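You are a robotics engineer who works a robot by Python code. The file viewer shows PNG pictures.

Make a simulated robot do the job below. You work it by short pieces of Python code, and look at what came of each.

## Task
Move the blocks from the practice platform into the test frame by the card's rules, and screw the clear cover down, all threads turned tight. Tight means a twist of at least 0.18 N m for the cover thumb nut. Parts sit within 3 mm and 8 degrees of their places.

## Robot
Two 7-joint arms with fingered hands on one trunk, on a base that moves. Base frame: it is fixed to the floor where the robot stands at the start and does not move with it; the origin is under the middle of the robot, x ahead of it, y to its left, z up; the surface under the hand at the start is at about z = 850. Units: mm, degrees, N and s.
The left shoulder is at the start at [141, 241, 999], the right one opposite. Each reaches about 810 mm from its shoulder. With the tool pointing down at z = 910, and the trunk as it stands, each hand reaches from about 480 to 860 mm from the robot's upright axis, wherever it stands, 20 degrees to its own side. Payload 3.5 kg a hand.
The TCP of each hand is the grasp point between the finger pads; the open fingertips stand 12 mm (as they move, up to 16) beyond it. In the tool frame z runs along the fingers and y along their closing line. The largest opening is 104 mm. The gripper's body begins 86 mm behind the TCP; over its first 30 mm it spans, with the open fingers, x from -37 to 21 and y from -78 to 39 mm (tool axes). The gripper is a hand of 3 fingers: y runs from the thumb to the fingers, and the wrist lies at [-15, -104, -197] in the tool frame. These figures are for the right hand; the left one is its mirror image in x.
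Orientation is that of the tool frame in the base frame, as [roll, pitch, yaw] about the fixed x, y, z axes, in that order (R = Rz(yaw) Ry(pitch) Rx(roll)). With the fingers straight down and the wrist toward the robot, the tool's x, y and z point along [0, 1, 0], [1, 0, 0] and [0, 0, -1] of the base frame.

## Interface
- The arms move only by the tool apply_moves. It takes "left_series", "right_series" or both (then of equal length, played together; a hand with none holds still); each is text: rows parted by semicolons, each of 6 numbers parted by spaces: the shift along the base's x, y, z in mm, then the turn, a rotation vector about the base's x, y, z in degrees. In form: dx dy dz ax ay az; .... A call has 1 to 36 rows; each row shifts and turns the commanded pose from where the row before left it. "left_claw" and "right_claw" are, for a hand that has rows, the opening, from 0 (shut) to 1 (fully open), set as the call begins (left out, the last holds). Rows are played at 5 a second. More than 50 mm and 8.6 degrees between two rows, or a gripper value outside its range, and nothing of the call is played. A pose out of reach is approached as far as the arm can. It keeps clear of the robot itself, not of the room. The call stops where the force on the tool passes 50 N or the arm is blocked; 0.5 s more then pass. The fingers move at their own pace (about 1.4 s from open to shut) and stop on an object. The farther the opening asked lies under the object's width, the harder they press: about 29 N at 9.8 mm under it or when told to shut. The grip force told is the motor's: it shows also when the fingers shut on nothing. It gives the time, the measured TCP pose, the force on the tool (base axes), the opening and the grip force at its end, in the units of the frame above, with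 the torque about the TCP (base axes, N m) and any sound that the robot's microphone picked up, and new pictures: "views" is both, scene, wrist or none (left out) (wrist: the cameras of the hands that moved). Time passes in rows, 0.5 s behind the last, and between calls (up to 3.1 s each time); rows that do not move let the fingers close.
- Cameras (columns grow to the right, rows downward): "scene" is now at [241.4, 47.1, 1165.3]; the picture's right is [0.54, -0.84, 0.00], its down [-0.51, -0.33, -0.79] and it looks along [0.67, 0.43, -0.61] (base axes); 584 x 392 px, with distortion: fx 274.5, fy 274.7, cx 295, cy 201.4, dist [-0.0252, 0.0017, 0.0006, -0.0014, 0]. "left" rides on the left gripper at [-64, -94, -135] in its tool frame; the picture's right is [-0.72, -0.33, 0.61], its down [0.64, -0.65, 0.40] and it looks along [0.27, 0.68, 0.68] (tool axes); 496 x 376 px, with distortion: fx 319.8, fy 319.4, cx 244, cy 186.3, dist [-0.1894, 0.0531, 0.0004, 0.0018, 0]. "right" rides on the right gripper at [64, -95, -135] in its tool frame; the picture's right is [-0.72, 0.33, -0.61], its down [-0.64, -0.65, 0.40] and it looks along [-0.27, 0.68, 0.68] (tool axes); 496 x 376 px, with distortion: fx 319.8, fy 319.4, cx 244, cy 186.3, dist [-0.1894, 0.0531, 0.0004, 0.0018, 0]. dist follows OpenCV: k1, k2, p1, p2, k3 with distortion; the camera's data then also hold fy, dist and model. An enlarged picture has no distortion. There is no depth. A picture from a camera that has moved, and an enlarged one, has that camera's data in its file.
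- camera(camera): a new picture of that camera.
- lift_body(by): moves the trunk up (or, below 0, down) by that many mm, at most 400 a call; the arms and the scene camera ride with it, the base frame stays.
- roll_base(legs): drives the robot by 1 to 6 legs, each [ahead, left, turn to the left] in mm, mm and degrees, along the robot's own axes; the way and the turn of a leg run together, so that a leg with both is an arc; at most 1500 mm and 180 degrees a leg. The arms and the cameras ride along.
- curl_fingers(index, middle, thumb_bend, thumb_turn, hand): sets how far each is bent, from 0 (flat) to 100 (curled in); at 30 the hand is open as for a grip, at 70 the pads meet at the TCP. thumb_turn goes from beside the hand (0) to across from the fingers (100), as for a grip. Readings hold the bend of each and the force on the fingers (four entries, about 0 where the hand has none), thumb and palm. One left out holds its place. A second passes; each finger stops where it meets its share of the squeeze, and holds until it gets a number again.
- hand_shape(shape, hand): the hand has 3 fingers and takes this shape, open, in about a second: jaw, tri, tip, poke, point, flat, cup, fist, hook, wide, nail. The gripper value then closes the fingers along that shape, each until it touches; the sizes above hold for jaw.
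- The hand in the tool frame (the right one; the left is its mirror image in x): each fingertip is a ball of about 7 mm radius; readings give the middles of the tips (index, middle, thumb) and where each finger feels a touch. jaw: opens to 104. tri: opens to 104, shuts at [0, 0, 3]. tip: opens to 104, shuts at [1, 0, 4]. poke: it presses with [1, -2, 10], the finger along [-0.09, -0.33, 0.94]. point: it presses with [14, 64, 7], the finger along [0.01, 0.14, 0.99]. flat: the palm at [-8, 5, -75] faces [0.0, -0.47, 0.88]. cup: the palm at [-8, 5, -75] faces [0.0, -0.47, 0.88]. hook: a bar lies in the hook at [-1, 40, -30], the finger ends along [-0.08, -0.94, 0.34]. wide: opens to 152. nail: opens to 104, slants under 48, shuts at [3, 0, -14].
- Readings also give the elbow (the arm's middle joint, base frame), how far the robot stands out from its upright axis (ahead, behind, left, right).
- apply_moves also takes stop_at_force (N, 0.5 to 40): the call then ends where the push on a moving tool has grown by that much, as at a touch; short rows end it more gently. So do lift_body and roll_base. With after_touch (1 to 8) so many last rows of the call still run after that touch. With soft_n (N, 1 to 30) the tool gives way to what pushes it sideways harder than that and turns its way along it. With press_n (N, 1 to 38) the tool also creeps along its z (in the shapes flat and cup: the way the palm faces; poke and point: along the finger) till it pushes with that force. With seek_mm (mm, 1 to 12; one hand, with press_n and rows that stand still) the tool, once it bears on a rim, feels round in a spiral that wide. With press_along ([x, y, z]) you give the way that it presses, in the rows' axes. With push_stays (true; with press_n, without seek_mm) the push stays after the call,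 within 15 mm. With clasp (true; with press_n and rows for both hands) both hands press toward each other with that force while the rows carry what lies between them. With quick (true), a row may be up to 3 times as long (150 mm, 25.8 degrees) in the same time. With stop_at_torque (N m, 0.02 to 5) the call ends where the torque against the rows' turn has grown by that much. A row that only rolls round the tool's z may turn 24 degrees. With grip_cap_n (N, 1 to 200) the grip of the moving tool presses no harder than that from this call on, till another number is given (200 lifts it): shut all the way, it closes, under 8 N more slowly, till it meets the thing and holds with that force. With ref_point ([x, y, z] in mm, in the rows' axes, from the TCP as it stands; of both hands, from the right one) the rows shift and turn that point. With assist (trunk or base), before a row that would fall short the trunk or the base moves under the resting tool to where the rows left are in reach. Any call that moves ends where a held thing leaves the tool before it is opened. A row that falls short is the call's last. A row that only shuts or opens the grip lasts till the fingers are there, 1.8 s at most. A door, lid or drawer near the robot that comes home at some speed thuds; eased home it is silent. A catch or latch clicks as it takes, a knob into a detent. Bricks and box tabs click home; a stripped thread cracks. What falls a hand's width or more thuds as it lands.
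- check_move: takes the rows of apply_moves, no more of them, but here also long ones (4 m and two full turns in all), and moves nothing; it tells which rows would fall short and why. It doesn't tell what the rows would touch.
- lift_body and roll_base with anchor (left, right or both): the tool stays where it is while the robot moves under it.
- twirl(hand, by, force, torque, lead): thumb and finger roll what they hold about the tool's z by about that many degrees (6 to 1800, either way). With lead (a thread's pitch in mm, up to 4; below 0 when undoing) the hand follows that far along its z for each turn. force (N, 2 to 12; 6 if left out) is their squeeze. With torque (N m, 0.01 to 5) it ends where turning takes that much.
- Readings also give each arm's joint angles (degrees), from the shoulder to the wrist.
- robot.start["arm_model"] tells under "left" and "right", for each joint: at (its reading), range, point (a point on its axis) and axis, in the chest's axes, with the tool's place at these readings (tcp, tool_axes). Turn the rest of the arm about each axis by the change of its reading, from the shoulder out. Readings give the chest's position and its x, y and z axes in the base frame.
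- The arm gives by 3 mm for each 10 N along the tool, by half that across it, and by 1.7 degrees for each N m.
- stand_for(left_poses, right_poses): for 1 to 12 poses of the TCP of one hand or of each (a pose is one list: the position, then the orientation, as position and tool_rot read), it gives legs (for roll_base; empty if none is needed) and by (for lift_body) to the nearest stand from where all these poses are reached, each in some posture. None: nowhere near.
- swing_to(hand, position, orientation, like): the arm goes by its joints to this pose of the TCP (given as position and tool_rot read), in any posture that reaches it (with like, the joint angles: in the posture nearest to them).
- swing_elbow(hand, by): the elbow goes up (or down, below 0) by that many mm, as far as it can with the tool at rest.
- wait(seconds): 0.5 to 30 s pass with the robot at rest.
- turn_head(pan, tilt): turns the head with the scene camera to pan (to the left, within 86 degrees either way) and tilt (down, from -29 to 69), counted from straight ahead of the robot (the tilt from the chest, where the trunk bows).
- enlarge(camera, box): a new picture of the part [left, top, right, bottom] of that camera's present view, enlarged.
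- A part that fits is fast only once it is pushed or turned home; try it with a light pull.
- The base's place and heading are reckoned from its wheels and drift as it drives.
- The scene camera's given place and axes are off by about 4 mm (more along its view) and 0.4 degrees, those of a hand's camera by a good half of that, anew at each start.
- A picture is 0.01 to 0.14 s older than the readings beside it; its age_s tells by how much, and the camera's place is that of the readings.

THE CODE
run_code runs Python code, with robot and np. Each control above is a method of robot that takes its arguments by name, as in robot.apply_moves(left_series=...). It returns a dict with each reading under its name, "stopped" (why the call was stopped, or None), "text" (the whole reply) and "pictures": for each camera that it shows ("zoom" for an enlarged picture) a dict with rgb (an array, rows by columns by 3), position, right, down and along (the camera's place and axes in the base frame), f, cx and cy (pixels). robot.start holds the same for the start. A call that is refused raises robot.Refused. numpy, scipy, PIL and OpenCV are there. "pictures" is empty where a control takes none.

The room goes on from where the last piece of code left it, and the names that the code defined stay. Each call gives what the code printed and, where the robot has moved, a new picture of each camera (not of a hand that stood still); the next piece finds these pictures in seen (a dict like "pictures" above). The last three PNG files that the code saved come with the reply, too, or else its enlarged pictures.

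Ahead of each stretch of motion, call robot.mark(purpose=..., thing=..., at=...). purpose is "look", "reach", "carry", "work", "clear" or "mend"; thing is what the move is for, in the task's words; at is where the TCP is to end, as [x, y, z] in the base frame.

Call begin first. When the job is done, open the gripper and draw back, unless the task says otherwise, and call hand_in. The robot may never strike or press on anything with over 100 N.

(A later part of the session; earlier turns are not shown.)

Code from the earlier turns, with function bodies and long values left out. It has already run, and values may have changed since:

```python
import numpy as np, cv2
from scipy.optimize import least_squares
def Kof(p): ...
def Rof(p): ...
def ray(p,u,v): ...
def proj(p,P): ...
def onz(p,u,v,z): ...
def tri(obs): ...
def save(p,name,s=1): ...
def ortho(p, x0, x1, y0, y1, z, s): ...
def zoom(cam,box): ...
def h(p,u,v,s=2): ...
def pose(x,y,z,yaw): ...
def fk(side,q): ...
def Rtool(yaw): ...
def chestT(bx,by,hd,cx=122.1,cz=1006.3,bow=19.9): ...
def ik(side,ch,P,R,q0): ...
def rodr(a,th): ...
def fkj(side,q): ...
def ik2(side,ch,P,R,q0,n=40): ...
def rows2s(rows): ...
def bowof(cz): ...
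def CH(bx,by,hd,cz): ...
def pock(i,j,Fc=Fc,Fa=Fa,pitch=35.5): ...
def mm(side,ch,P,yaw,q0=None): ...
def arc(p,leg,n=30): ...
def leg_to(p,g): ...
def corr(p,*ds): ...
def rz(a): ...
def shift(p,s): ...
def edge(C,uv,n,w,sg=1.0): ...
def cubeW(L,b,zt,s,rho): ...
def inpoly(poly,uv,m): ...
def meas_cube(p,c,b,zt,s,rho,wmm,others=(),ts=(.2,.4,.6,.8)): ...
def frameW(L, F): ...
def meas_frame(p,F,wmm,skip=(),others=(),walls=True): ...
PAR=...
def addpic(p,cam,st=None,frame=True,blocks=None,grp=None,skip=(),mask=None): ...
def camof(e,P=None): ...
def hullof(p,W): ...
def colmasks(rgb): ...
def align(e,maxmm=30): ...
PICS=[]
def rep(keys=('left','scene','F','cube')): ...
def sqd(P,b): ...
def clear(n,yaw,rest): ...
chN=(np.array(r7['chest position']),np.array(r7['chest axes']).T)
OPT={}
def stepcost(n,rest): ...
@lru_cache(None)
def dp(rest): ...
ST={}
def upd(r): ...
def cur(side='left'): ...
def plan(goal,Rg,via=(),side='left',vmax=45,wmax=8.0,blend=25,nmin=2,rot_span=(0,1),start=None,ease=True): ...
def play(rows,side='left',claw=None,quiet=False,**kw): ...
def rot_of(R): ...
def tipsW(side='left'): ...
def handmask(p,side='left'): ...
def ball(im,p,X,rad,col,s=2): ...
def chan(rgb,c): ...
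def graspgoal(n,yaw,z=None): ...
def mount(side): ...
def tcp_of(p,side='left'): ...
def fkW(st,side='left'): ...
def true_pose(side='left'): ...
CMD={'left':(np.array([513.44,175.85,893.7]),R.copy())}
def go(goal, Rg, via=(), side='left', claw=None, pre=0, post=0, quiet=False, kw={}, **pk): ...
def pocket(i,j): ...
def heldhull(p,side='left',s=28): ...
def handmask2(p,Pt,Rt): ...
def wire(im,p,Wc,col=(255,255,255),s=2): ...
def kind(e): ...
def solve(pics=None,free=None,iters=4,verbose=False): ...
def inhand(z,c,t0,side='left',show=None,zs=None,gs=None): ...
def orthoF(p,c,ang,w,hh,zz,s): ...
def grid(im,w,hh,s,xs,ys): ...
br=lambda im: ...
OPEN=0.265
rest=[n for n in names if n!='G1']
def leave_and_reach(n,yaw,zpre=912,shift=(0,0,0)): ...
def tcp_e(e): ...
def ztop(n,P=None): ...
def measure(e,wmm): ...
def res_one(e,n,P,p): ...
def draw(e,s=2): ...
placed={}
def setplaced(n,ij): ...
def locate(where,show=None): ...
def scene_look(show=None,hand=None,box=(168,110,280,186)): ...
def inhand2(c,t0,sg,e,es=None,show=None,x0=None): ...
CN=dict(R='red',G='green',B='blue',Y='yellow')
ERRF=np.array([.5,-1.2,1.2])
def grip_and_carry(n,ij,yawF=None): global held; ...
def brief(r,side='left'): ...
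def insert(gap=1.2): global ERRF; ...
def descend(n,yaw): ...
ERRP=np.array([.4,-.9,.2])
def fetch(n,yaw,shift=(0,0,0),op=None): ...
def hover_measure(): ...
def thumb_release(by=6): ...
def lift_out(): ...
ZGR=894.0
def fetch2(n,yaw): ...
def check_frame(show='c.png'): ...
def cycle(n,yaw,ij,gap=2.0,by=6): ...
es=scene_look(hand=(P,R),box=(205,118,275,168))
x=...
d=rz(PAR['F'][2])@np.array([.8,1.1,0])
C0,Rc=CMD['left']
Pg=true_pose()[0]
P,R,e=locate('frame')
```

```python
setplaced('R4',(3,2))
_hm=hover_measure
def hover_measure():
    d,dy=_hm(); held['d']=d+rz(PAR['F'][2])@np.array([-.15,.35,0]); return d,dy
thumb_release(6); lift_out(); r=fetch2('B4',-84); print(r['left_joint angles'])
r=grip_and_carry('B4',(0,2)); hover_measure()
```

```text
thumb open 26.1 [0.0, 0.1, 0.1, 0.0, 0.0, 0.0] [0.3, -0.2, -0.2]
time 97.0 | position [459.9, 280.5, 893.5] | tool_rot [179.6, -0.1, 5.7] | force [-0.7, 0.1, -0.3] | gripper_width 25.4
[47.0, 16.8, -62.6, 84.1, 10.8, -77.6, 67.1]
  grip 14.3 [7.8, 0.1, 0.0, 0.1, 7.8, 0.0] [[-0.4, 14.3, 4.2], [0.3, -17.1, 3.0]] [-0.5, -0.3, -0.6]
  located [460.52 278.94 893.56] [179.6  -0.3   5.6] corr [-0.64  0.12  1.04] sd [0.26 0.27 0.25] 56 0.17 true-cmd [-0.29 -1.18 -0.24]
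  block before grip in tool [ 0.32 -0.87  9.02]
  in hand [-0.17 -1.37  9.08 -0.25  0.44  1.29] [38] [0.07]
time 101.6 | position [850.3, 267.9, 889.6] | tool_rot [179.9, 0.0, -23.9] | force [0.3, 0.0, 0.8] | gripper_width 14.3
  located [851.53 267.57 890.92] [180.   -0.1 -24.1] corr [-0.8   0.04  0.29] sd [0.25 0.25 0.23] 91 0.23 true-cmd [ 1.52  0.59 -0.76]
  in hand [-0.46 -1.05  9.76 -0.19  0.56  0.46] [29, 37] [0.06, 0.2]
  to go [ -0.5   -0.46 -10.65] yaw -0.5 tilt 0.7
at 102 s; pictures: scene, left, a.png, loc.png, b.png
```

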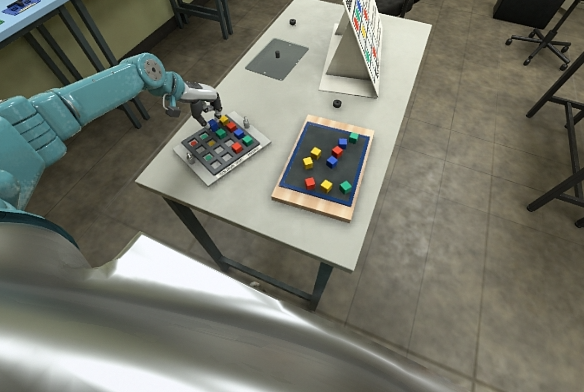

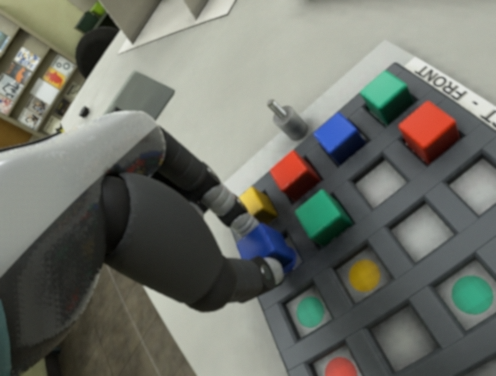

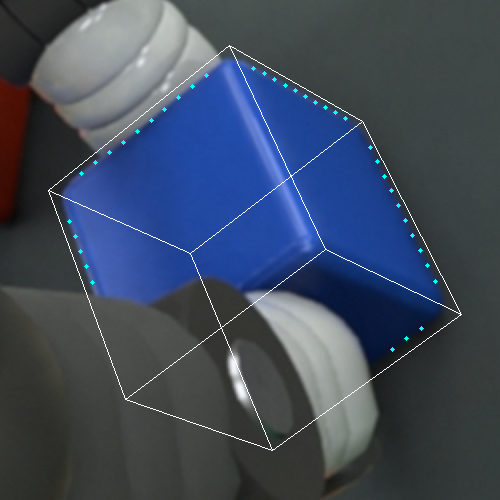

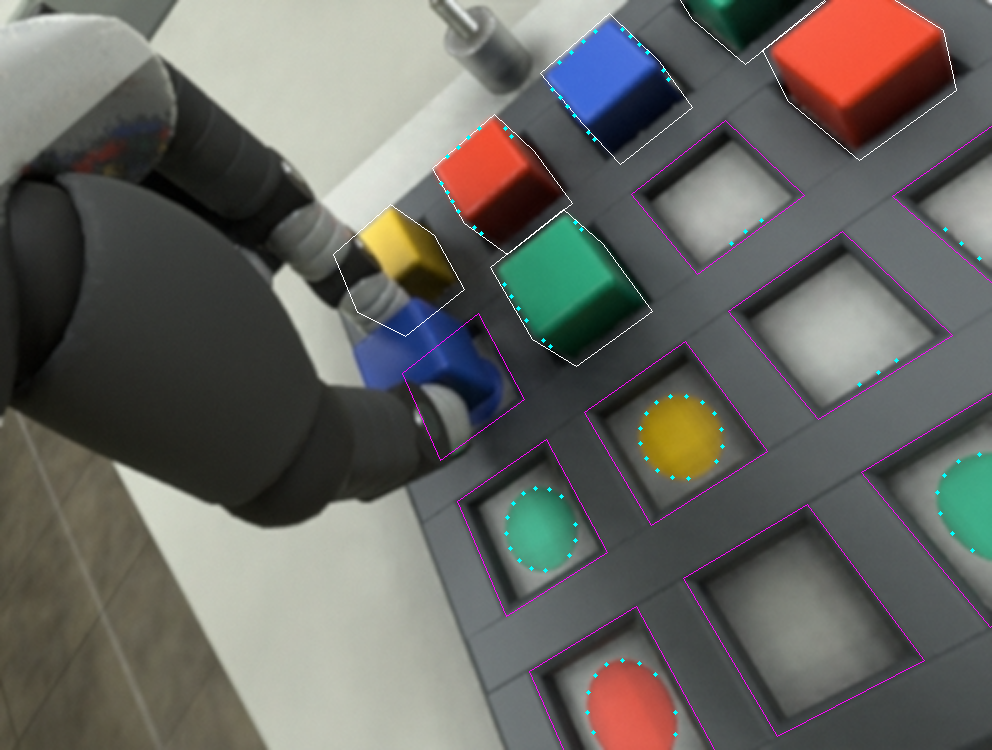

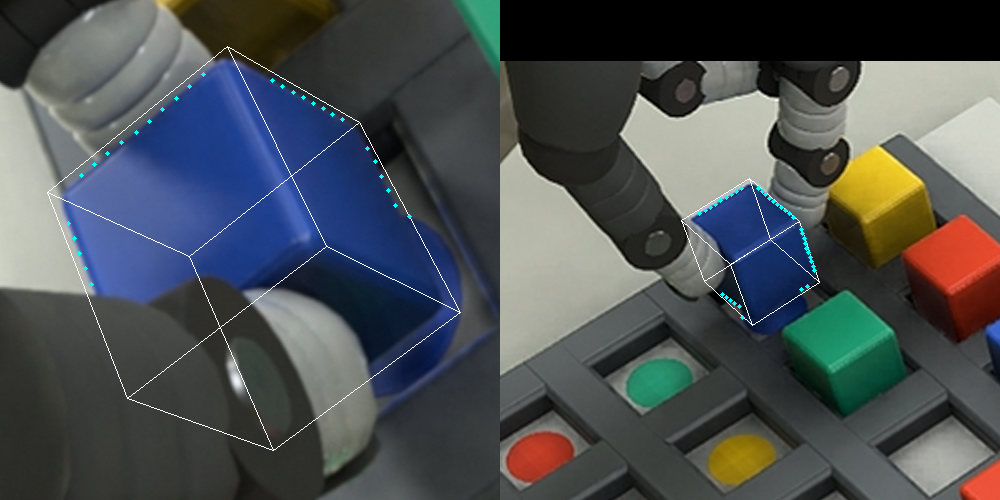

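```python
def insert(gap=2.0):
    global ERRF
    d=held['d'];C0,Rc=CMD['left'];n=held['n']
    assert np.abs(d[:2]).max()<4 and 7<-d[2]<17 and abs(held['dy'])<6
    Rn=rz(held['dy'])@Rc;goal=C0+d+[0,0,gap]
    robot.mark(purpose='carry',thing=CN[n[0]]+' block to its pocket',at=goal.round(1).tolist())
    r=go(goal,Rn,via=[C0+[d[0],d[1],-2.5]],blend=1.2,vmax=4.5,rot_span=(0,.4),kw=dict(stop_at_force=8))
    ERRF=.6*ERRF+.4*held['err']
    P,R,e=locate('frame'); left=d-(P-held['P']); print('  left to floor',left,'fingers',r['left_finger forces'])
    if r['stopped']: CMD['left']=(np.r_[goal[:2],C0[2]+P[2]-held['P'][2]],Rn)
    ok=bool(-left[2]<3.3)
    if ok: setplaced(n,held['ij'])
    return ok
def grip_and_carry(n,ij,yawF=None):
    global held
    r=play([[0]*6],claw=0,grip_cap_n=8,quiet=True); tp=np.array(r['left_fingertips'])
    print('  grip',r['left_gripper_width'],r['left_finger forces'],tp[[0,2]].tolist(),r['left_force'])
    assert 28<tp[0,1]-tp[2,1]<35 and r['stopped'] is None
    rest.remove(n)
    P,R,e=locate('plat')
    tb=R.T@(np.r_[PAR[n][:2],PAR['cube'][0]-PAR['cube'][1]/2]-P); print('  block before grip in tool',tb)
    t0=np.array([tb[0],(tp[0,1]+tp[2,1])/2,tb[2]+.4])
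    x=inhand2(n[0],t0,[1.5,1.5,.3,1.5,1.5,3],e,show='a.png')
    assert np.abs(x[3:]).max()<7
    Rf=Rtool((PAR['F'][2]-90 if yawF is None else yawF)+x[5]*.6)
    goal=pocket(*ij)+[0,0,10.5+6+6]-Rf@x[:3]-ERRF+rz(PAR['F'][2])@np.array([-.15,.35,0])
    robot.mark(purpose='carry',thing=CN[n[0]]+' block to its pocket',at=(goal+ERRF-[0,0,10]).round(1).tolist())
    P0=CMD['left'][0]
    r=go(goal,Rf,via=[np.r_[P0[:2],942],np.r_[goal[:2],942]],blend=27,vmax=42,rot_span=(.1,.88))
    held=dict(n=n,ij=ij,x=x,tz=tb[2]); return r
cycle('Y4',-108,(2,2))
```

```text
time 102.6 | position [849.9, 266.7, 883.6] | tool_rot [-179.9, 0.0, -24.4] | force [-0.2, 0.8, 0.5] | gripper_width 14.3
  located [851.03 267.6  883.49] [-180.    -0.   -24.5] corr [-0.15  1.23  0.04] sd [0.24 0.24 0.19] 91 0.16 true-cmd [1.5  0.7  0.47]
  left to floor [ 0.02 -0.11 -3.23] fingers [7.8, 0.0, 0.0, 0.1, 7.7, 0.1]
  fingers [7.8, 0.0, 0.0, 0.1, 7.7, 0.1]
  thumb open 26.4 [0.1, 0.0, 0.0, 0.0, 0.1, 0.1] [0.5, 0.1, 0.6]
time 107.9 | position [489.1, 353.9, 893.7] | tool_rot [179.8, -0.1, -18.4] | force [0.1, 0.3, -0.3] | gripper_width 28.7
  Y4 [38.3, 32.9, -61.3, 105.7, 18.3, -68.1, 48.8]
  grip 20.5 [5.8, 0.0, 0.0, 0.0, 5.8, 0.0] [[0.5, 15.5, 2.3], [0.1, -15.2, 2.6]] [0.0, 0.0, 0.0]
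  located [488.95 353.48 894.27] [179.7  -0.2 -18.6] corr [ 0.07  1.23 -0.38] sd [0.3  0.29 0.84] 21 0.12 true-cmd [ 0.76 -0.93  0.47]
  block before grip in tool [-0.75 -0.57  9.72]
  in hand [-0.44  2.76 10.02 -0.12 -0.21  0.08] [41] [0.04]
time 112.1 | position [786.3, 299.7, 892.6] | tool_rot [180.0, 0.1, -25.3] | force [-0.3, 0.0, -0.2] | gripper_width 20.4
  located [787.68 301.12 893.35] [179.7   0.  -25.3] corr [0.03 0.95 0.88] sd [0.27 0.26 0.25] 59 0.13 true-cmd [ 1.27 -0.02  0.47]
  in hand [-0.57  2.6   9.82 -0.3  -0.14  0.23] [41, 46] [0.04, 0.33]
  to go [ -0.06  -0.31 -13.04] yaw 0.5 tilt 0.6
at 112 s; pictures: scene, left, a.png, loc.png, b.png
```

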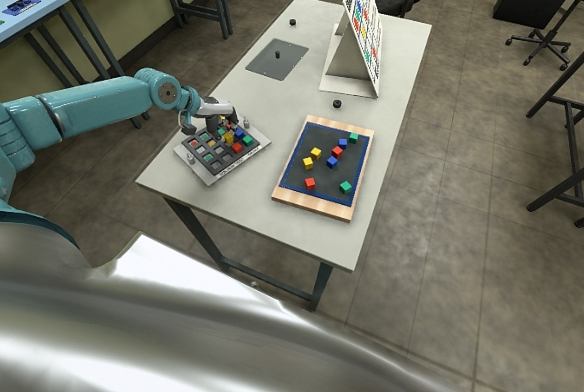

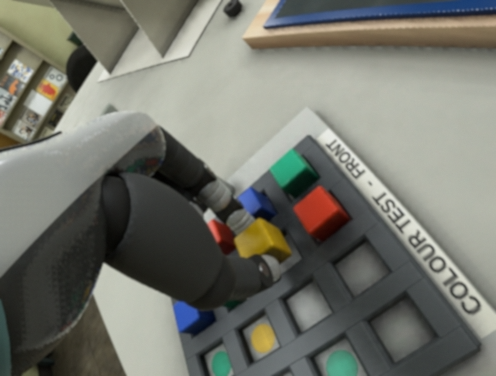

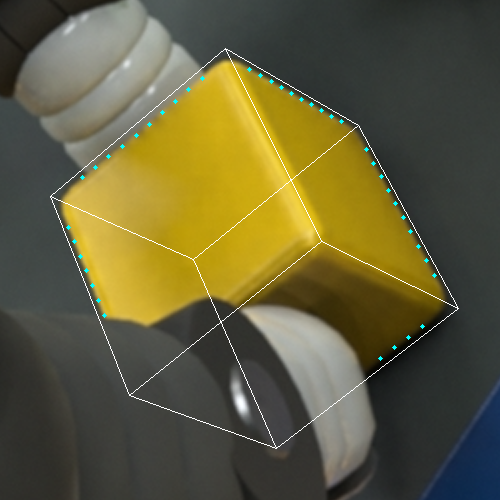

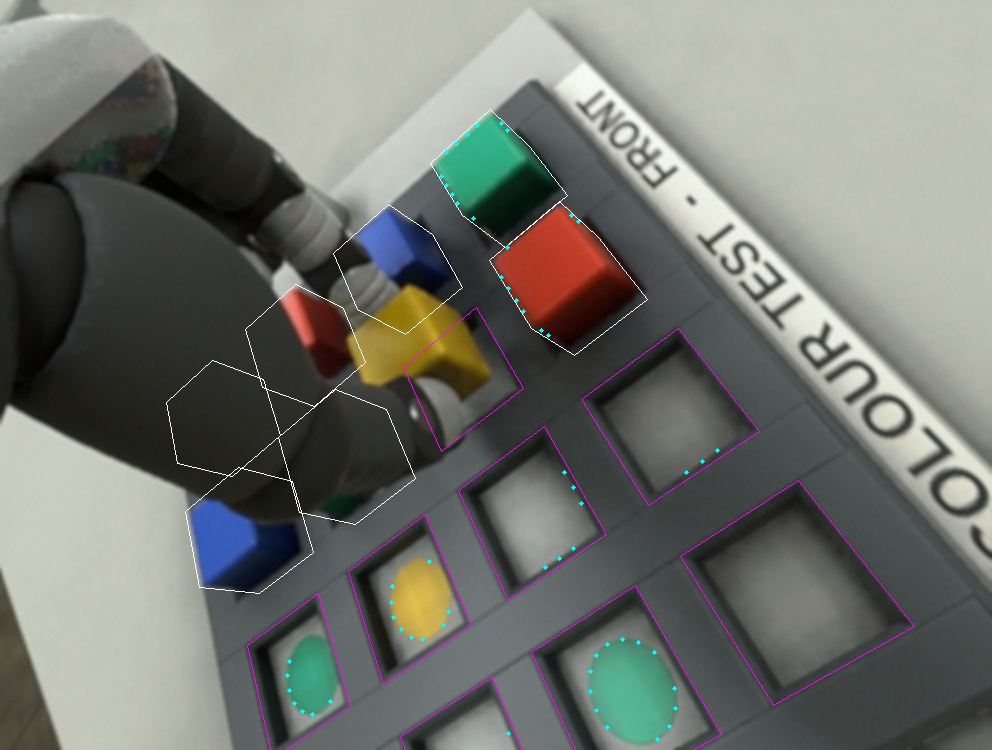

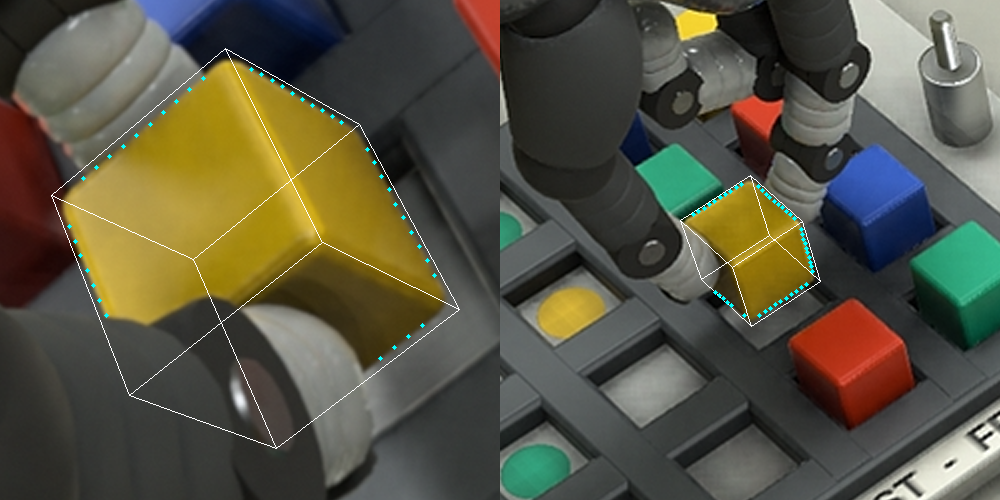

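```python
e=PICS[-2];es=PICS[-1];P,R=tcp_e(e)
x0=held['x'].copy();x=inhand2('Y',None,[1.5,1.5,3,1.5,1.5,3],e,es,x0=x0); print(pocket(2,2)-(P+R@x[:3]-[0,0,10.5]),held['d'],es['n'],es['rms'])
for n in rest:
    OPT[n]=[(y,mm('left',chN,np.r_[PAR[n][:2],893],y)[0]) for y in PAR[n][2]+np.array([-270,-180,-90,0]) if -215<y<-20]
    print(n,PAR[n],[(round(y),round(m),round(clear(n,y,rest),1)) for y,m in OPT[n]])
CL={(n,i):{k:min(sqd(PAR[n][:2]+np.array([np.cos(np.radians(y)),np.sin(np.radians(y))])*t,PAR[k]) for t in(-24,-17,17,24)) for k in rest if k!=n} for n in rest for i,(y,m) in enumerate(OPT[n])}
dp.cache_clear();cost,seq=dp(tuple(rest));print(cost,[(n,round(y),round(c)) for n,y,c in seq])
```

```text
in hand [-0.69  2.4   9.55 -0.32 -0.04  0.16] [41, 46] [0.04, 0.23]
[ -0.12  -0.61 -13.31] [ -0.05   0.07 -13.04] 67 0.0684264097873878
G2 [466.88 177.56  -1.52] [(-182, -1, np.float64(19.2)), (-92, 31, np.float64(12.8))]
B2 [489.07 208.9   17.96] [(-162, 13, np.float64(13.9)), (-72, 34, np.float64(4.9))]
R1 [494.43 241.89 -27.44] [(-207, -1, np.float64(18.8)), (-117, 49, np.float64(2.9)), (-27, 20, np.float64(18.8))]
Y2 [545.06 266.27 -13.21] [(-193, 21, np.float64(15.2)), (-103, 57, np.float64(1.5))]
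Y3 [554.02 303.47  39.44] [(-141, 57, np.float64(10.2)), (-51, 19, np.float64(16.6))]
B3 [497.16 278.71 -24.63] [(-205, -1, np.float64(16.0)), (-115, 54, np.float64(3.4)), (-25, 11, np.float64(16.0))]
R3 [527.88 360.64  35.48] [(-145, 44, 30), (-55, 12, np.float64(27.2))]
G4 [444.17 340.51 -34.98] [(-215, 35, 30), (-125, 47, 30), (-35, 5, 30)]
45.1740348251426 [('R1', -117, 3), ('B3', -115, 30), ('G4', -125, 30), ('Y2', -193, 28), ('Y3', -141, 30), ('B2', -72, 18), ('G2', -92, 30), ('R3', -145, 30)]
at 112 s; pictures: 229_zoom.png
```

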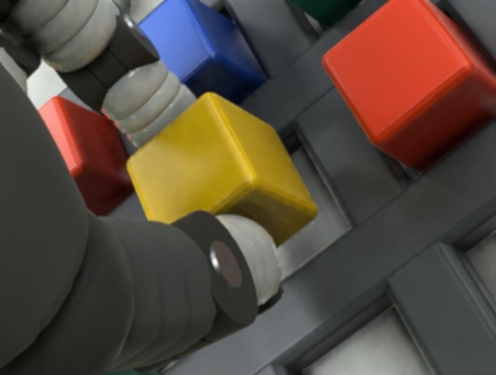

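```python
held['d']=held['d']+[-.05,-.3,-.2]
for n,y in (('R1',-27),('Y3',-51),('Y2',-193)):
    g,Rg=graspgoal(n,y,ZGR);C0=CMD['left'][0]
    rows=plan(g,Rg,via=[np.r_[C0[:2],934],np.r_[g[:2],936]],start=CMD['left'],blend=22,vmax=42,rot_span=(.08,.9))
    print(n,len(rows),robot.check_move(left_series=rows2s(rows))['text'].split('\n')[0])
```

```text
R1 16 every row is in reach
Y3 12 every row is in reach
Y2 14 every row is in reach
at 112 s; pictures: scene
```

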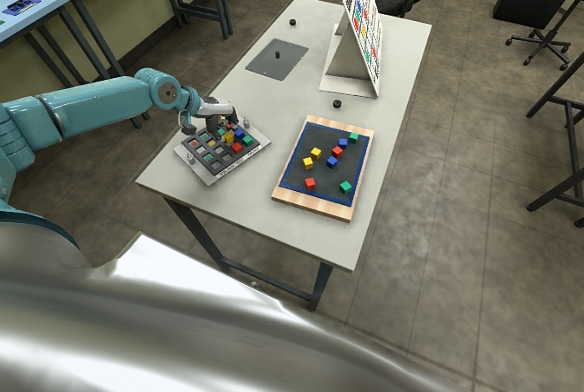

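```python
def fetch2(n,yaw,check=False):
    C0,Rc=CMD['left']; g,Rg=graspgoal(n,yaw,ZGR); gt=g+Rg@[0,.3,0]; g=gt-ERRP
    robot.mark(purpose='reach',thing=CN[n[0]]+' block',at=gt.round(1).tolist())
    u=np.r_[g[:2]-C0[:2],0];u/=np.linalg.norm(u)
    rows=plan(g+[0,0,17],Rg,via=[np.r_[C0[:2],934]+u*6,np.r_[g[:2],936]],start=CMD['left'],blend=22,vmax=42,rot_span=(.05,.92))
    down=np.array([[0,0,-7,0,0,0],[0,0,-7,0,0,0],[0,0,-3,0,0,0.]])
    if check:
        r=play(rows,claw=OPEN); CMD['left']=(g+[0,0,17],Rg); assert r['stopped'] is None
        P,R,e=locate('plat'); d=gt+[0,0,17]-P; d=d*.7 if np.linalg.norm(d)>1.2 else d*0; assert np.linalg.norm(d)<5
        down[0,:3]+=d; g=g+d; r=play(down)
    else: r=play(np.vstack([rows,down]),claw=OPEN)
    CMD['left']=(g,Rg); assert r['stopped'] is None
    assert max(r['left_finger forces'])<1.5 and abs(r['left_force'][2])<3.5
    return r
def cycle(n,yaw,ij,gap=1.8,by=6,check=False):
    ok=insert(gap=gap)
    if not ok: print('NOT SEATED',ST['left_force']); save(zoom('scene',[172,108,276,178]),'c.png',2); return False
    thumb_release(by); lift_out(); r=fetch2(n,yaw,check); print(' ',n,r['left_joint angles'])
    r=grip_and_carry(n,ij); hover_measure(); return True
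cycle('R1',-27,(2,1),check=True)
```

```text
time 113.4 | position [787.9, 299.9, 882.2] | tool_rot [179.8, 0.0, -24.6] | force [2.8, -0.1, 4.0] | gripper_width 18.1
  located [788.12 300.22 883.02] [179.7   0.  -24.6] corr [-0.41  0.31 -0.  ] sd [0.26 0.26 0.25] 51 0.1 true-cmd [ 1.81 -0.68  1.59]
  left to floor [-0.54  0.66 -2.92] fingers [6.2, 0.0, 0.0, 0.0, 7.0, 0.0]
  thumb open 25.9 [0.4, 0.0, 0.0, 0.0, 0.0, 0.0] [-0.3, -0.5, -0.2]
time 118.9 | position [494.9, 241.5, 910.8] | tool_rot [179.6, 0.0, 62.3] | force [-0.3, 0.0, -0.6] | gripper_width 29.4
  located [494.65 239.5  911.2 ] [179.8  -0.   62.1] corr [-0.74 -0.11  0.65] sd [0.3  0.27 0.26] 56 0.15 true-cmd [-0.08 -3.33  0.4 ]
time 119.7 | position [493.6, 244.5, 893.4] | tool_rot [179.6, 0.1, 62.2] | force [0.6, 0.7, 0.6] | gripper_width 29.4
  R1 [59.7, -2.2, -64.1, 44.8, 12.6, -94.7, 108.7]
  grip 19.8 [5.5, 0.0, 0.0, 0.1, 5.5, 0.1] [[-1.6, 16.9, 4.5], [-0.2, -15.6, 2.9]] [0.3, -1.0, -0.7]
  located [493.84 242.11 894.21] [179.9   0.1  62. ] corr [-1.04 -2.42 -0.15] sd [0.28 0.25 0.25] 59 0.18 true-cmd [-1.23 -2.41  0.55]
  block before grip in tool [0.09 0.61 9.67]
  in hand [ 0.01  1.54 10.07 -0.2   0.1   0.63] [40] [0.03]
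time 124.7 | position [800.0, 332.8, 892.4] | tool_rot [179.9, -0.2, -24.9] | force [1.2, -0.5, -1.0] | gripper_width 19.0
  located [800.22 333.47 892.08] [179.8  -0.1 -24.9] corr [ 0.81  0.49 -0.46] sd [0.28 0.28 0.24] 51 0.1 true-cmd [-0.39  0.55 -0.52]
  in hand [ 0.06  1.55 10.26 -0.44  0.13  0.31] [40, 47] [0.04, 0.1]
  to go [  1.48  -0.66 -11.33] yaw 0.2 tilt 0.7
at 125 s; pictures: scene, left, a.png, loc.png, b.png
```

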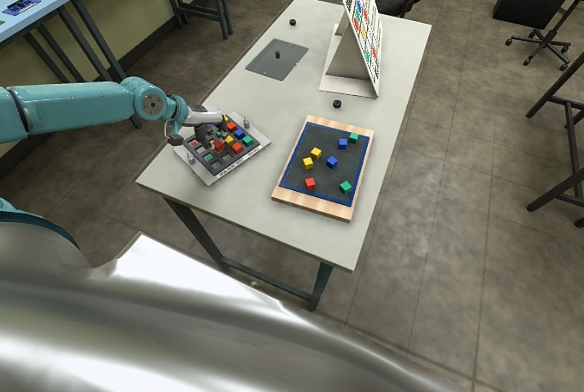

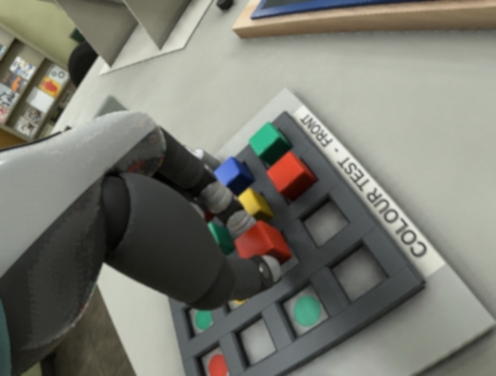

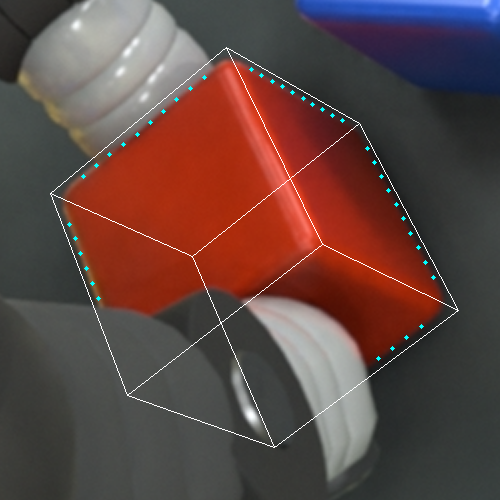

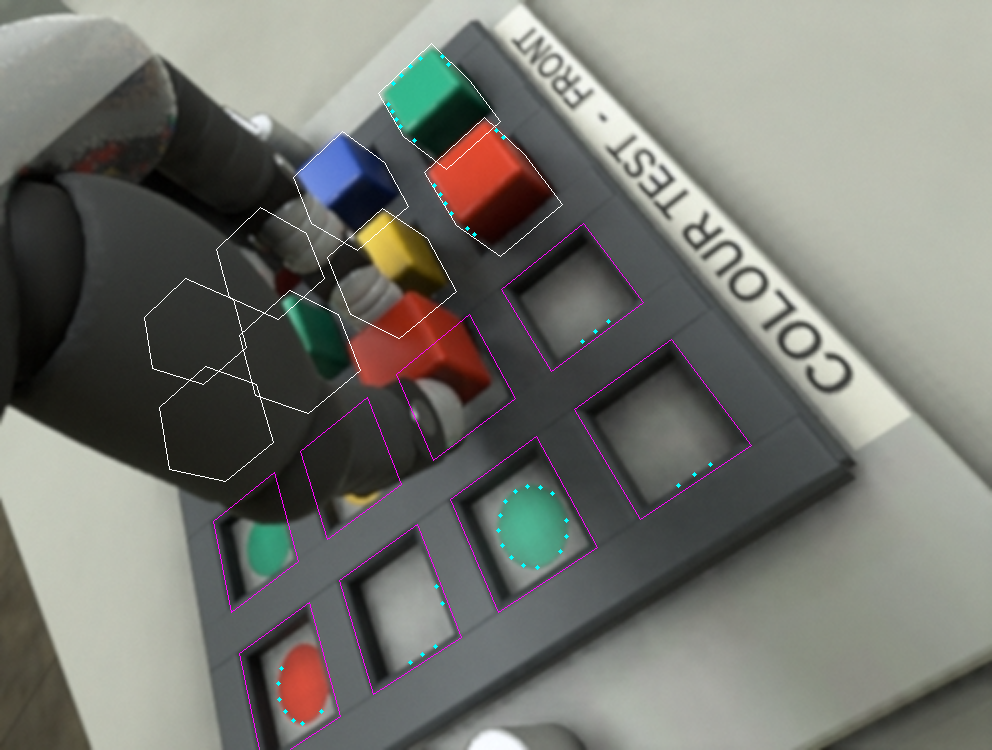

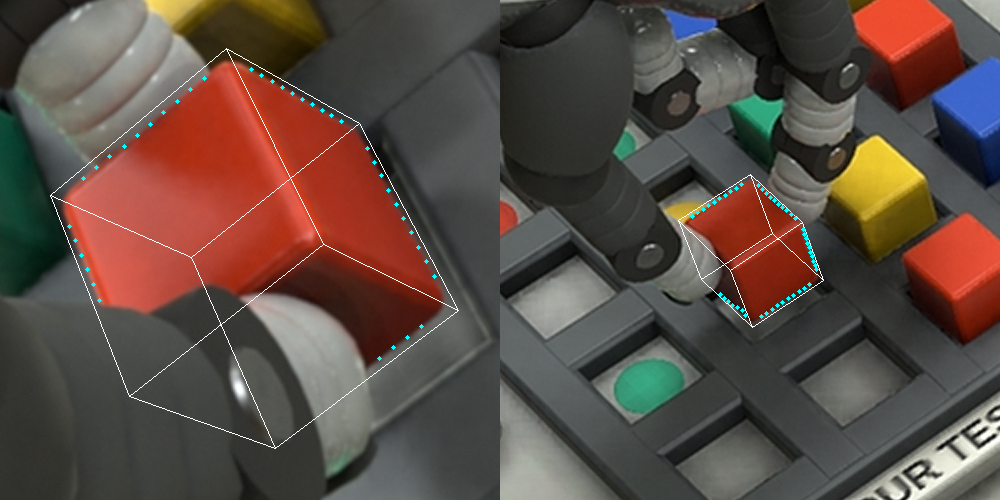

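```python
_hm2=hover_measure
def reg():
    c=.45*(np.array([1.2,0.,0])-held['err']);c[2]=0;held['d']=held['d']-c
def hover_measure():
    o=_hm2(); reg(); return o
reg()
cycle('B3',-115,(3,1))
```

```text
time 126.0 | position [800.3, 332.6, 881.8] | tool_rot [179.9, -0.2, -24.9] | force [-1.4, -0.5, 0.9] | gripper_width 19.0
  located [801.96 333.09 882.76] [179.8  -0.2 -24.8] corr [-1.26  0.44 -0.75] sd [0.27 0.27 0.25] 46 0.08 true-cmd [ 0.57  0.2  -0.31]
  left to floor [-0.96  0.36 -2.01] fingers [6.1, 0.1, 0.0, 0.0, 6.0, 0.0]
  thumb open 26.2 [0.1, 0.1, 0.0, 0.0, 0.0, 0.0] [-0.2, 0.3, -0.6]
time 131.4 | position [497.6, 278.6, 894.1] | tool_rot [179.9, -0.2, -24.9] | force [0.8, 0.0, 0.4] | gripper_width 29.9
  B3 [53.4, 32.0, -71.0, 87.4, 34.5, -53.3, 38.8]
  grip 18.8 [4.2, 0.0, 0.1, 0.1, 4.2, 0.0] [[0.1, 15.9, 4.4], [0.3, -15.3, 2.4]] [-0.1, -0.2, -0.7]
  located [497.11 278.75 893.89] [179.9  -0.2 -24.9] corr [ 0.01 -1.29  1.05] sd [0.25 0.23 0.21] 51 0.12 true-cmd [ 0.29 -0.16  0.09]
  block before grip in tool [0.03 0.01 9.36]
  in hand [ 0.32  0.65  9.78 -0.19  0.33  0.34] [39] [0.04]
time 135.1 | position [769.5, 346.9, 891.8] | tool_rot [179.9, -0.2, -24.9] | force [-0.4, -1.4, -0.3] | gripper_width 19.9
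  located [769.72 347.48 892.64] [179.9  -0.2 -24.9] corr [-0.5   1.04 -0.37] sd [0.3  0.36 0.52] 26 0.09 true-cmd [1.77 0.22 0.13]
  in hand [ 0.39  1.09  9.85 -0.34  0.39  0.56] [35, 37] [0.05, 0.11]
  to go [ -1.2    0.26 -12.28] yaw 0.4 tilt 0.7
at 135 s; pictures: scene, left, a.png, loc.png, b.png
```

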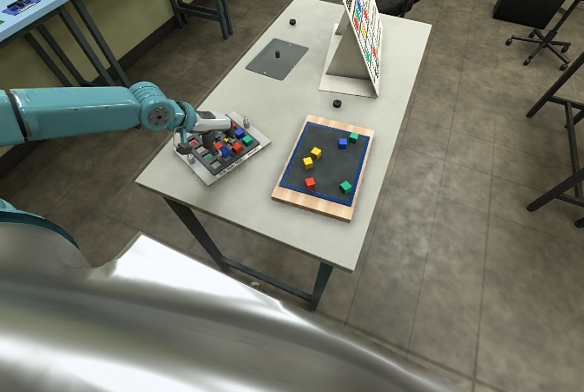

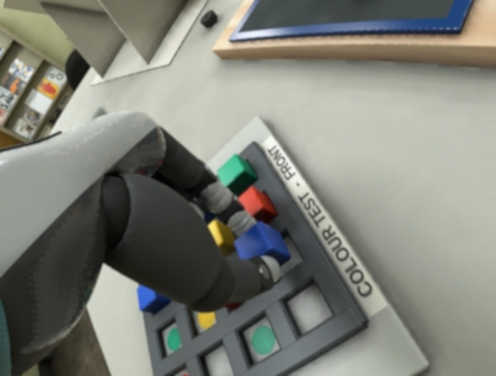

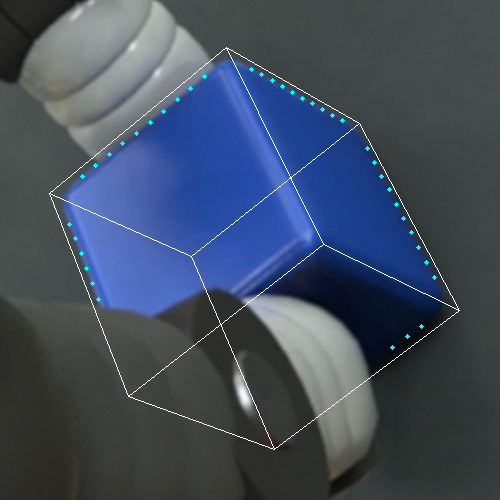

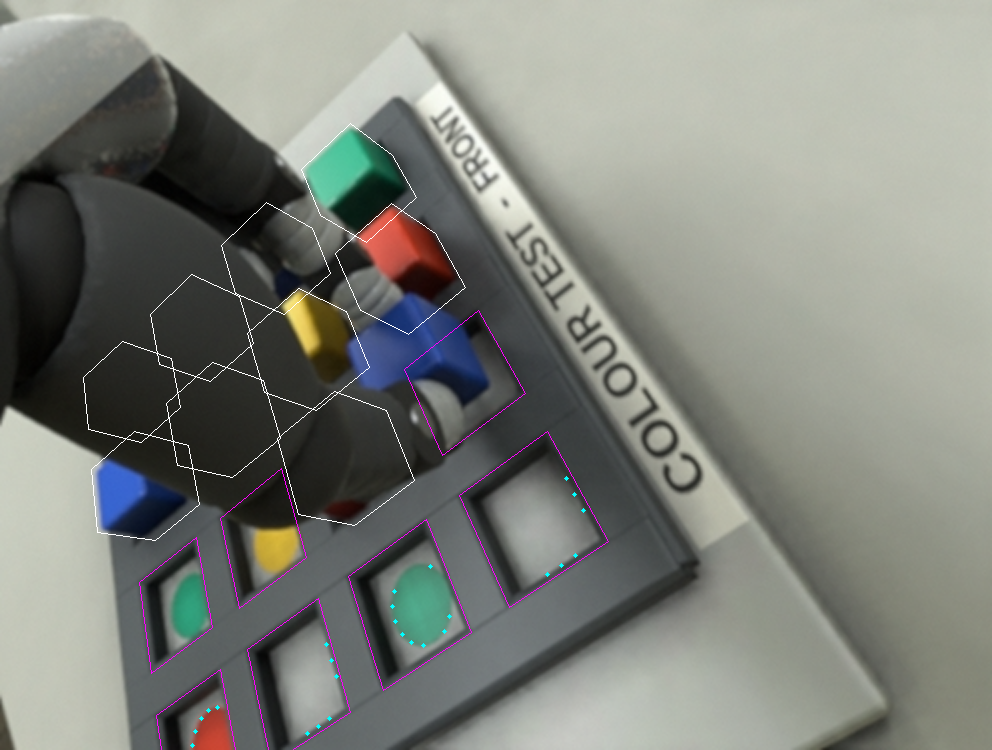

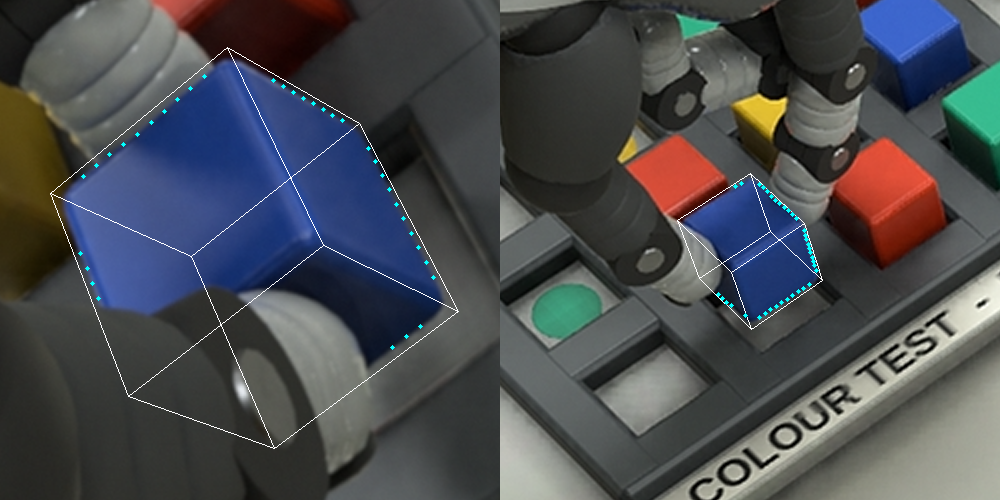

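```python
cycle('G4',-125,(0,1))
```

```text
time 136.2 | position [768.5, 348.0, 884.5] | tool_rot [179.8, -0.3, -24.9] | force [1.3, -0.4, 3.5] | gripper_width 19.9
  located [768.76 348.29 884.3 ] [179.8  -0.2 -24.9] corr [-0.31  0.61  0.14] sd [0.29 0.4  0.61] 21 0.09 true-cmd [1.75 0.29 2.28]
  left to floor [ 0.02 -0.08 -3.95] fingers [7.0, 0.0, 0.0, 0.1, 7.6, 0.0]
NOT SEATED [1.3, -0.4, 3.5]
at 136 s; pictures: scene, left, c.png
```

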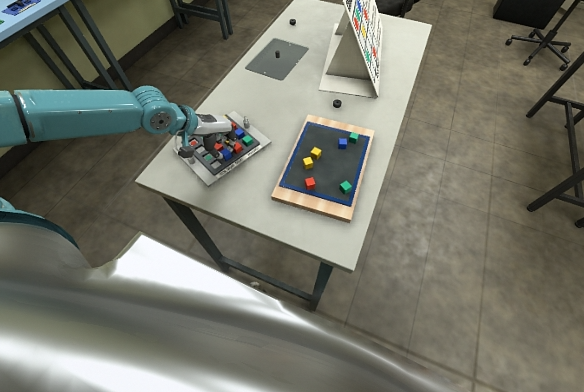

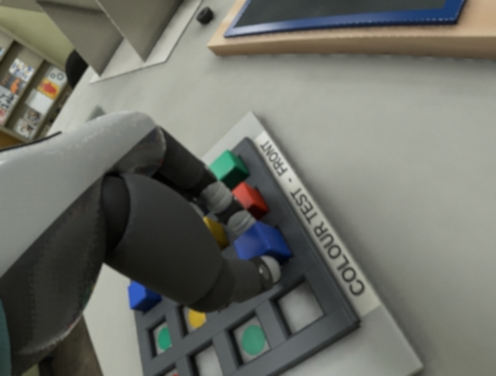

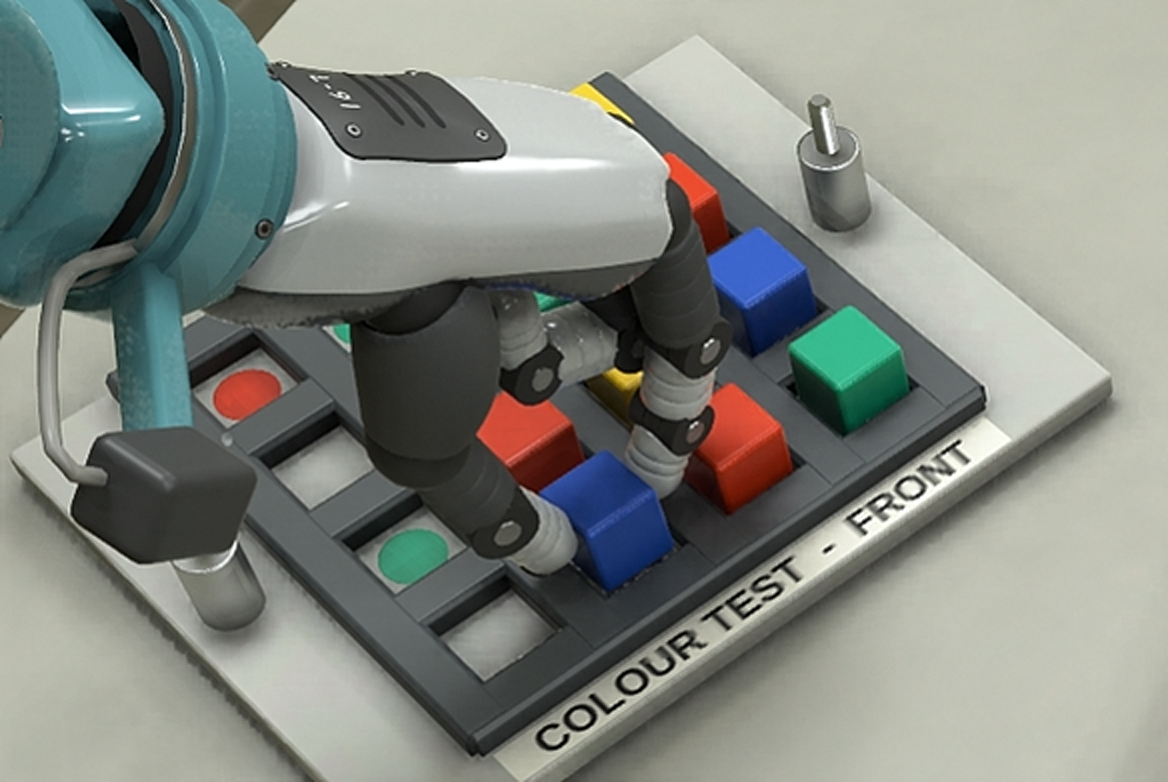

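```python
def nudge(dv=None):
    F_=np.array(ST['left_force']);ff=ST['left_finger forces'];C0,Rc=CMD['left']
    if dv is None:
        fl=Rc.T@F_; fl[1]=.5*fl[1]+.5*(ff[0]-ff[4]); fl[2]=0; dv=Rc@fl/np.linalg.norm(fl)*.9; dv[2]=0
    r=go(C0+dv+[0,0,-.6],Rc,via=[C0+dv*.9+[0,0,.1]],blend=.3,vmax=1.,ease=False,kw=dict(stop_at_force=8))
    P,R,e=locate('frame'); left=held['d']-(P-held['P']); print('  nudged',dv,'left to floor',left,'fingers',r['left_finger forces'])
    ok=bool(-left[2]<3.3)
    if ok: setplaced(held['n'],held['ij'])
    return ok
def cycle(n,yaw,ij,gap=1.8,by=6,check=False,seated=False):
    ok=seated or insert(gap=gap)
    if not ok and np.hypot(*ST['left_force'][:2])>.9: ok=nudge()
    if not ok: print('NOT SEATED',ST['left_force']); save(zoom('scene',[172,108,276,178]),'c.png',2); return False
    thumb_release(by); lift_out(); r=fetch2(n,yaw,check); print(' ',n,r['left_joint angles'])
    r=grip_and_carry(n,ij); hover_measure(); return True
if nudge(): cycle('G4',-125,(0,1),seated=True)
```

```text
time 136.7 | position [770.5, 347.6, 884.0] | tool_rot [179.8, -0.3, -24.8] | force [2.2, -0.4, 3.7] | gripper_width 19.9
  located [769.67 347.66 883.29] [179.7  -0.2 -24.8] corr [-0.23  0.39  1.16] sd [0.29 0.4  0.59] 22 0.1 true-cmd [ 1.77 -0.2   1.87]
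  nudged [ 0.89 -0.13  0.  ] left to floor [-0.89  0.55 -2.94] fingers [7.0, 0.0, 0.1, 0.0, 7.6, 0.0]
  thumb open 24.8 [0.7, 0.0, 0.0, 0.1, 0.0, 0.0] [-0.7, -0.2, 0.4]
time 141.9 | position [445.4, 343.1, 894.0] | tool_rot [179.9, 0.0, -35.0] | force [-0.2, 0.0, 0.3] | gripper_width 26.9
  G4 [50.2, 30.8, -72.7, 97.8, 31.4, -56.8, 37.7]
  grip 19.1 [7.0, 0.1, 0.0, 0.1, 7.0, 0.1] [[-0.9, 13.3, 3.8], [-0.1, -16.2, 3.0]] [-0.1, -0.5, 0.9]
  located [445.53 342.01 895.  ] [179.9  -0.  -35.1] corr [ 0.36  0.44 -0.25] sd [0.36 0.52 0.7 ] 22 0.07 true-cmd [1.82 1.29 1.2 ]
  block before grip in tool [-0.26  1.98 10.46]
  in hand [-0.2   0.61 10.79 -0.41 -0.41  0.72] [40] [0.07]
time 146.5 | position [866.8, 301.4, 894.1] | tool_rot [179.6, -0.1, -24.7] | force [-0.2, -0.6, 0.8] | gripper_width 19.1
  located [866.89 301.52 893.54] [179.7  -0.1 -24.7] corr [-0.71  0.59  0.05] sd [0.28 0.26 0.23] 96 0.29 true-cmd [1.11 0.13 0.17]
  in hand [-0.41  0.35 10.6  -0.54 -0.2   1.13] [33, 35] [0.04, 0.39]
  to go [  0.06  -0.41 -12.44] yaw 0.9 tilt 0.8
at 147 s; pictures: scene, left, a.png, loc.png, b.png
```

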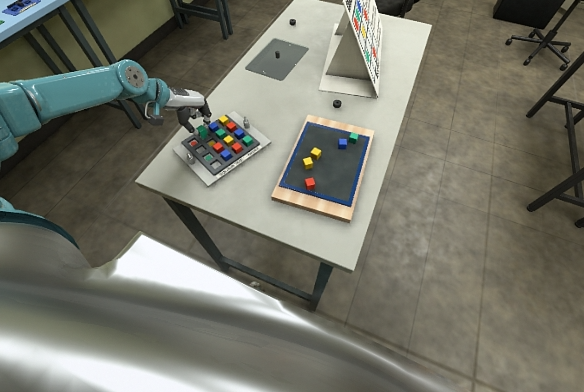

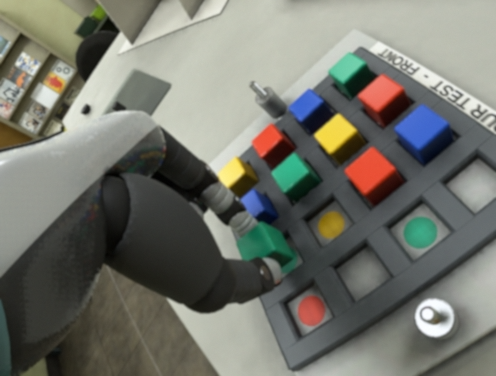

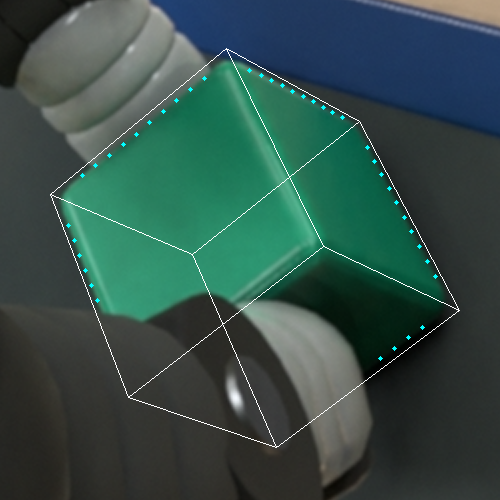

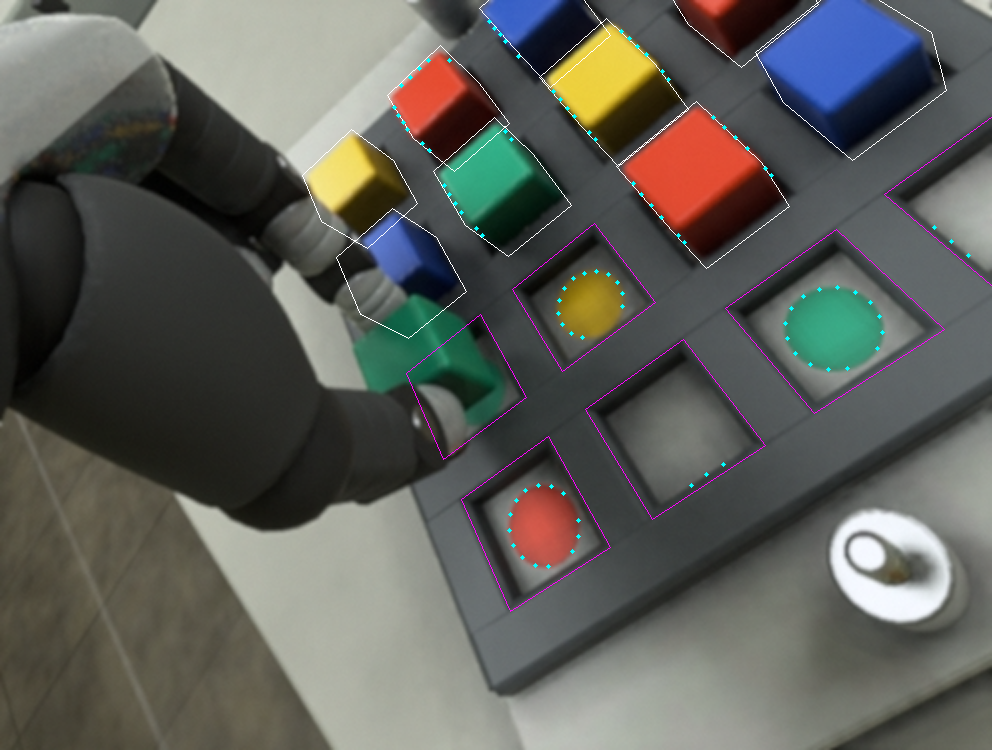

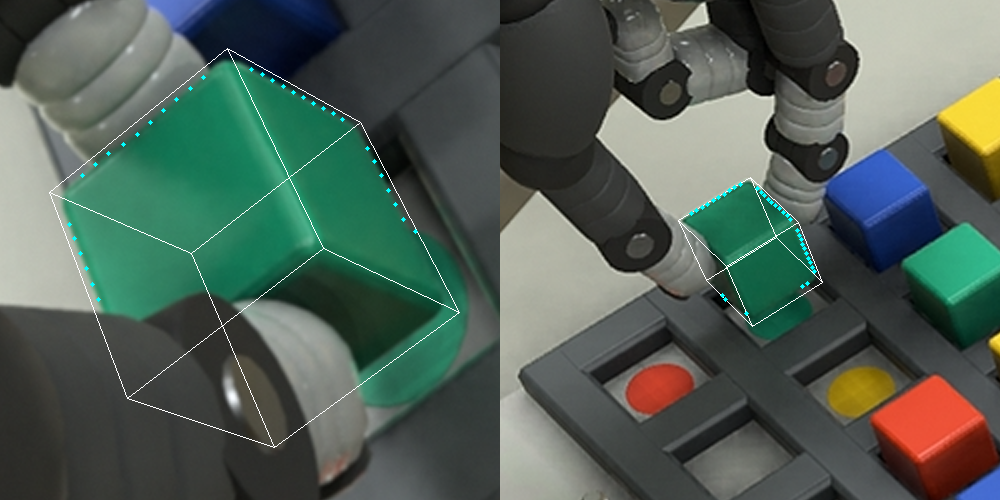

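```python
def topfit(pics,k,ij):
    # free x,y,z,yaw of one placed block from its silhouettes in several views
    _,s,rho=PAR['cube'];rows=[(camof(e),*e['M'][k],PAR['bias'][kind(e)]) for e in pics if k in e['M']]
    def f(x):
        o=[]
        for p,L,N,M,b in rows:
            W=cubeW(L,[x[0],x[1],x[3]],x[2],s,rho);kk=p['f']/((W-p['position'])@p['along']);o.append((((proj(p,W)-M)*N).sum(1)+b)/kk+rho)
        return np.r_[np.concatenate(o)/.3,(x[:2]-pocket(*ij)[:2])/.7,(x[2]-ztop(k))/5,(x[3]-PAR['F'][2])/4] 
    if not rows: return None
    x=least_squares(f,np.r_[pocket(*ij)[:2],ztop(k),PAR['F'][2]],loss='soft_l1').x
    return np.r_[(rz(PAR['F'][2]).T@np.r_[x[:2]-pocket(*ij)[:2],0])[:2],x[2]-ztop(k),x[3]-PAR['F'][2]].round(1),[len(r_[1]) for r_ in rows]
for e_ in PICS[-2:]: measure(e_,2.0)
for ij,k in sorted(placed.items()): print(ij,k,topfit(PICS[-2:],k,ij))
save(zoom('scene',[185,112,265,178]),'c.png',2)
e=PICS[-2];es=PICS[-1];P,R=tcp_e(e)
x=inhand2('G',None,[1.5,1.5,3,1.5,1.5,3],e,es,x0=held['x']); print(pocket(0,1)-(P+R@x[:3]-[0,0,10.5]),held['d'],es['n'],es['rms'])
```

```text
(0, 2) B4@ (array([ 0.2,  0.4, -0.7, -0.6]), [6])
(0, 3) Y1@ (array([-0.2, -0.3, -0.1,  0.8]), [11])
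(1, 2) G3@ (array([ 0. ,  0.5, -0.7,  1.4]), [8, 8])
(1, 3) R2@ (array([ 0.7, -0.8, -0.6,  1.4]), [12, 8])
(2, 1) R1@ (array([-0.3,  0. , -0.3,  0.1]), [12, 11])
(2, 2) Y4@ (array([-0.4,  0.6, -0.2, -0.3]), [12, 8])
(2, 3) B1@ (array([ 0.6, -0.7, -0.3, -0.5]), [5, 8])
(3, 1) B3@ (array([ 0.6,  0.1, -0.2, -1.6]), [6, 8])
(3, 2) R4@ (array([-0. , -0.1, -0.6, -0.8]), [8])
(3, 3) G1@ (array([-0.5, -0.6, -0.2, -0.1]), [7])
  in hand [-0.55  0.11 10.27 -0.53 -0.12  1.09] [33, 34] [0.05, 0.25]
[  0.01  -0.81 -12.76] [  0.04   0.03 -12.44] 123 0.051002442484350145
at 147 s; pictures: c.png
```

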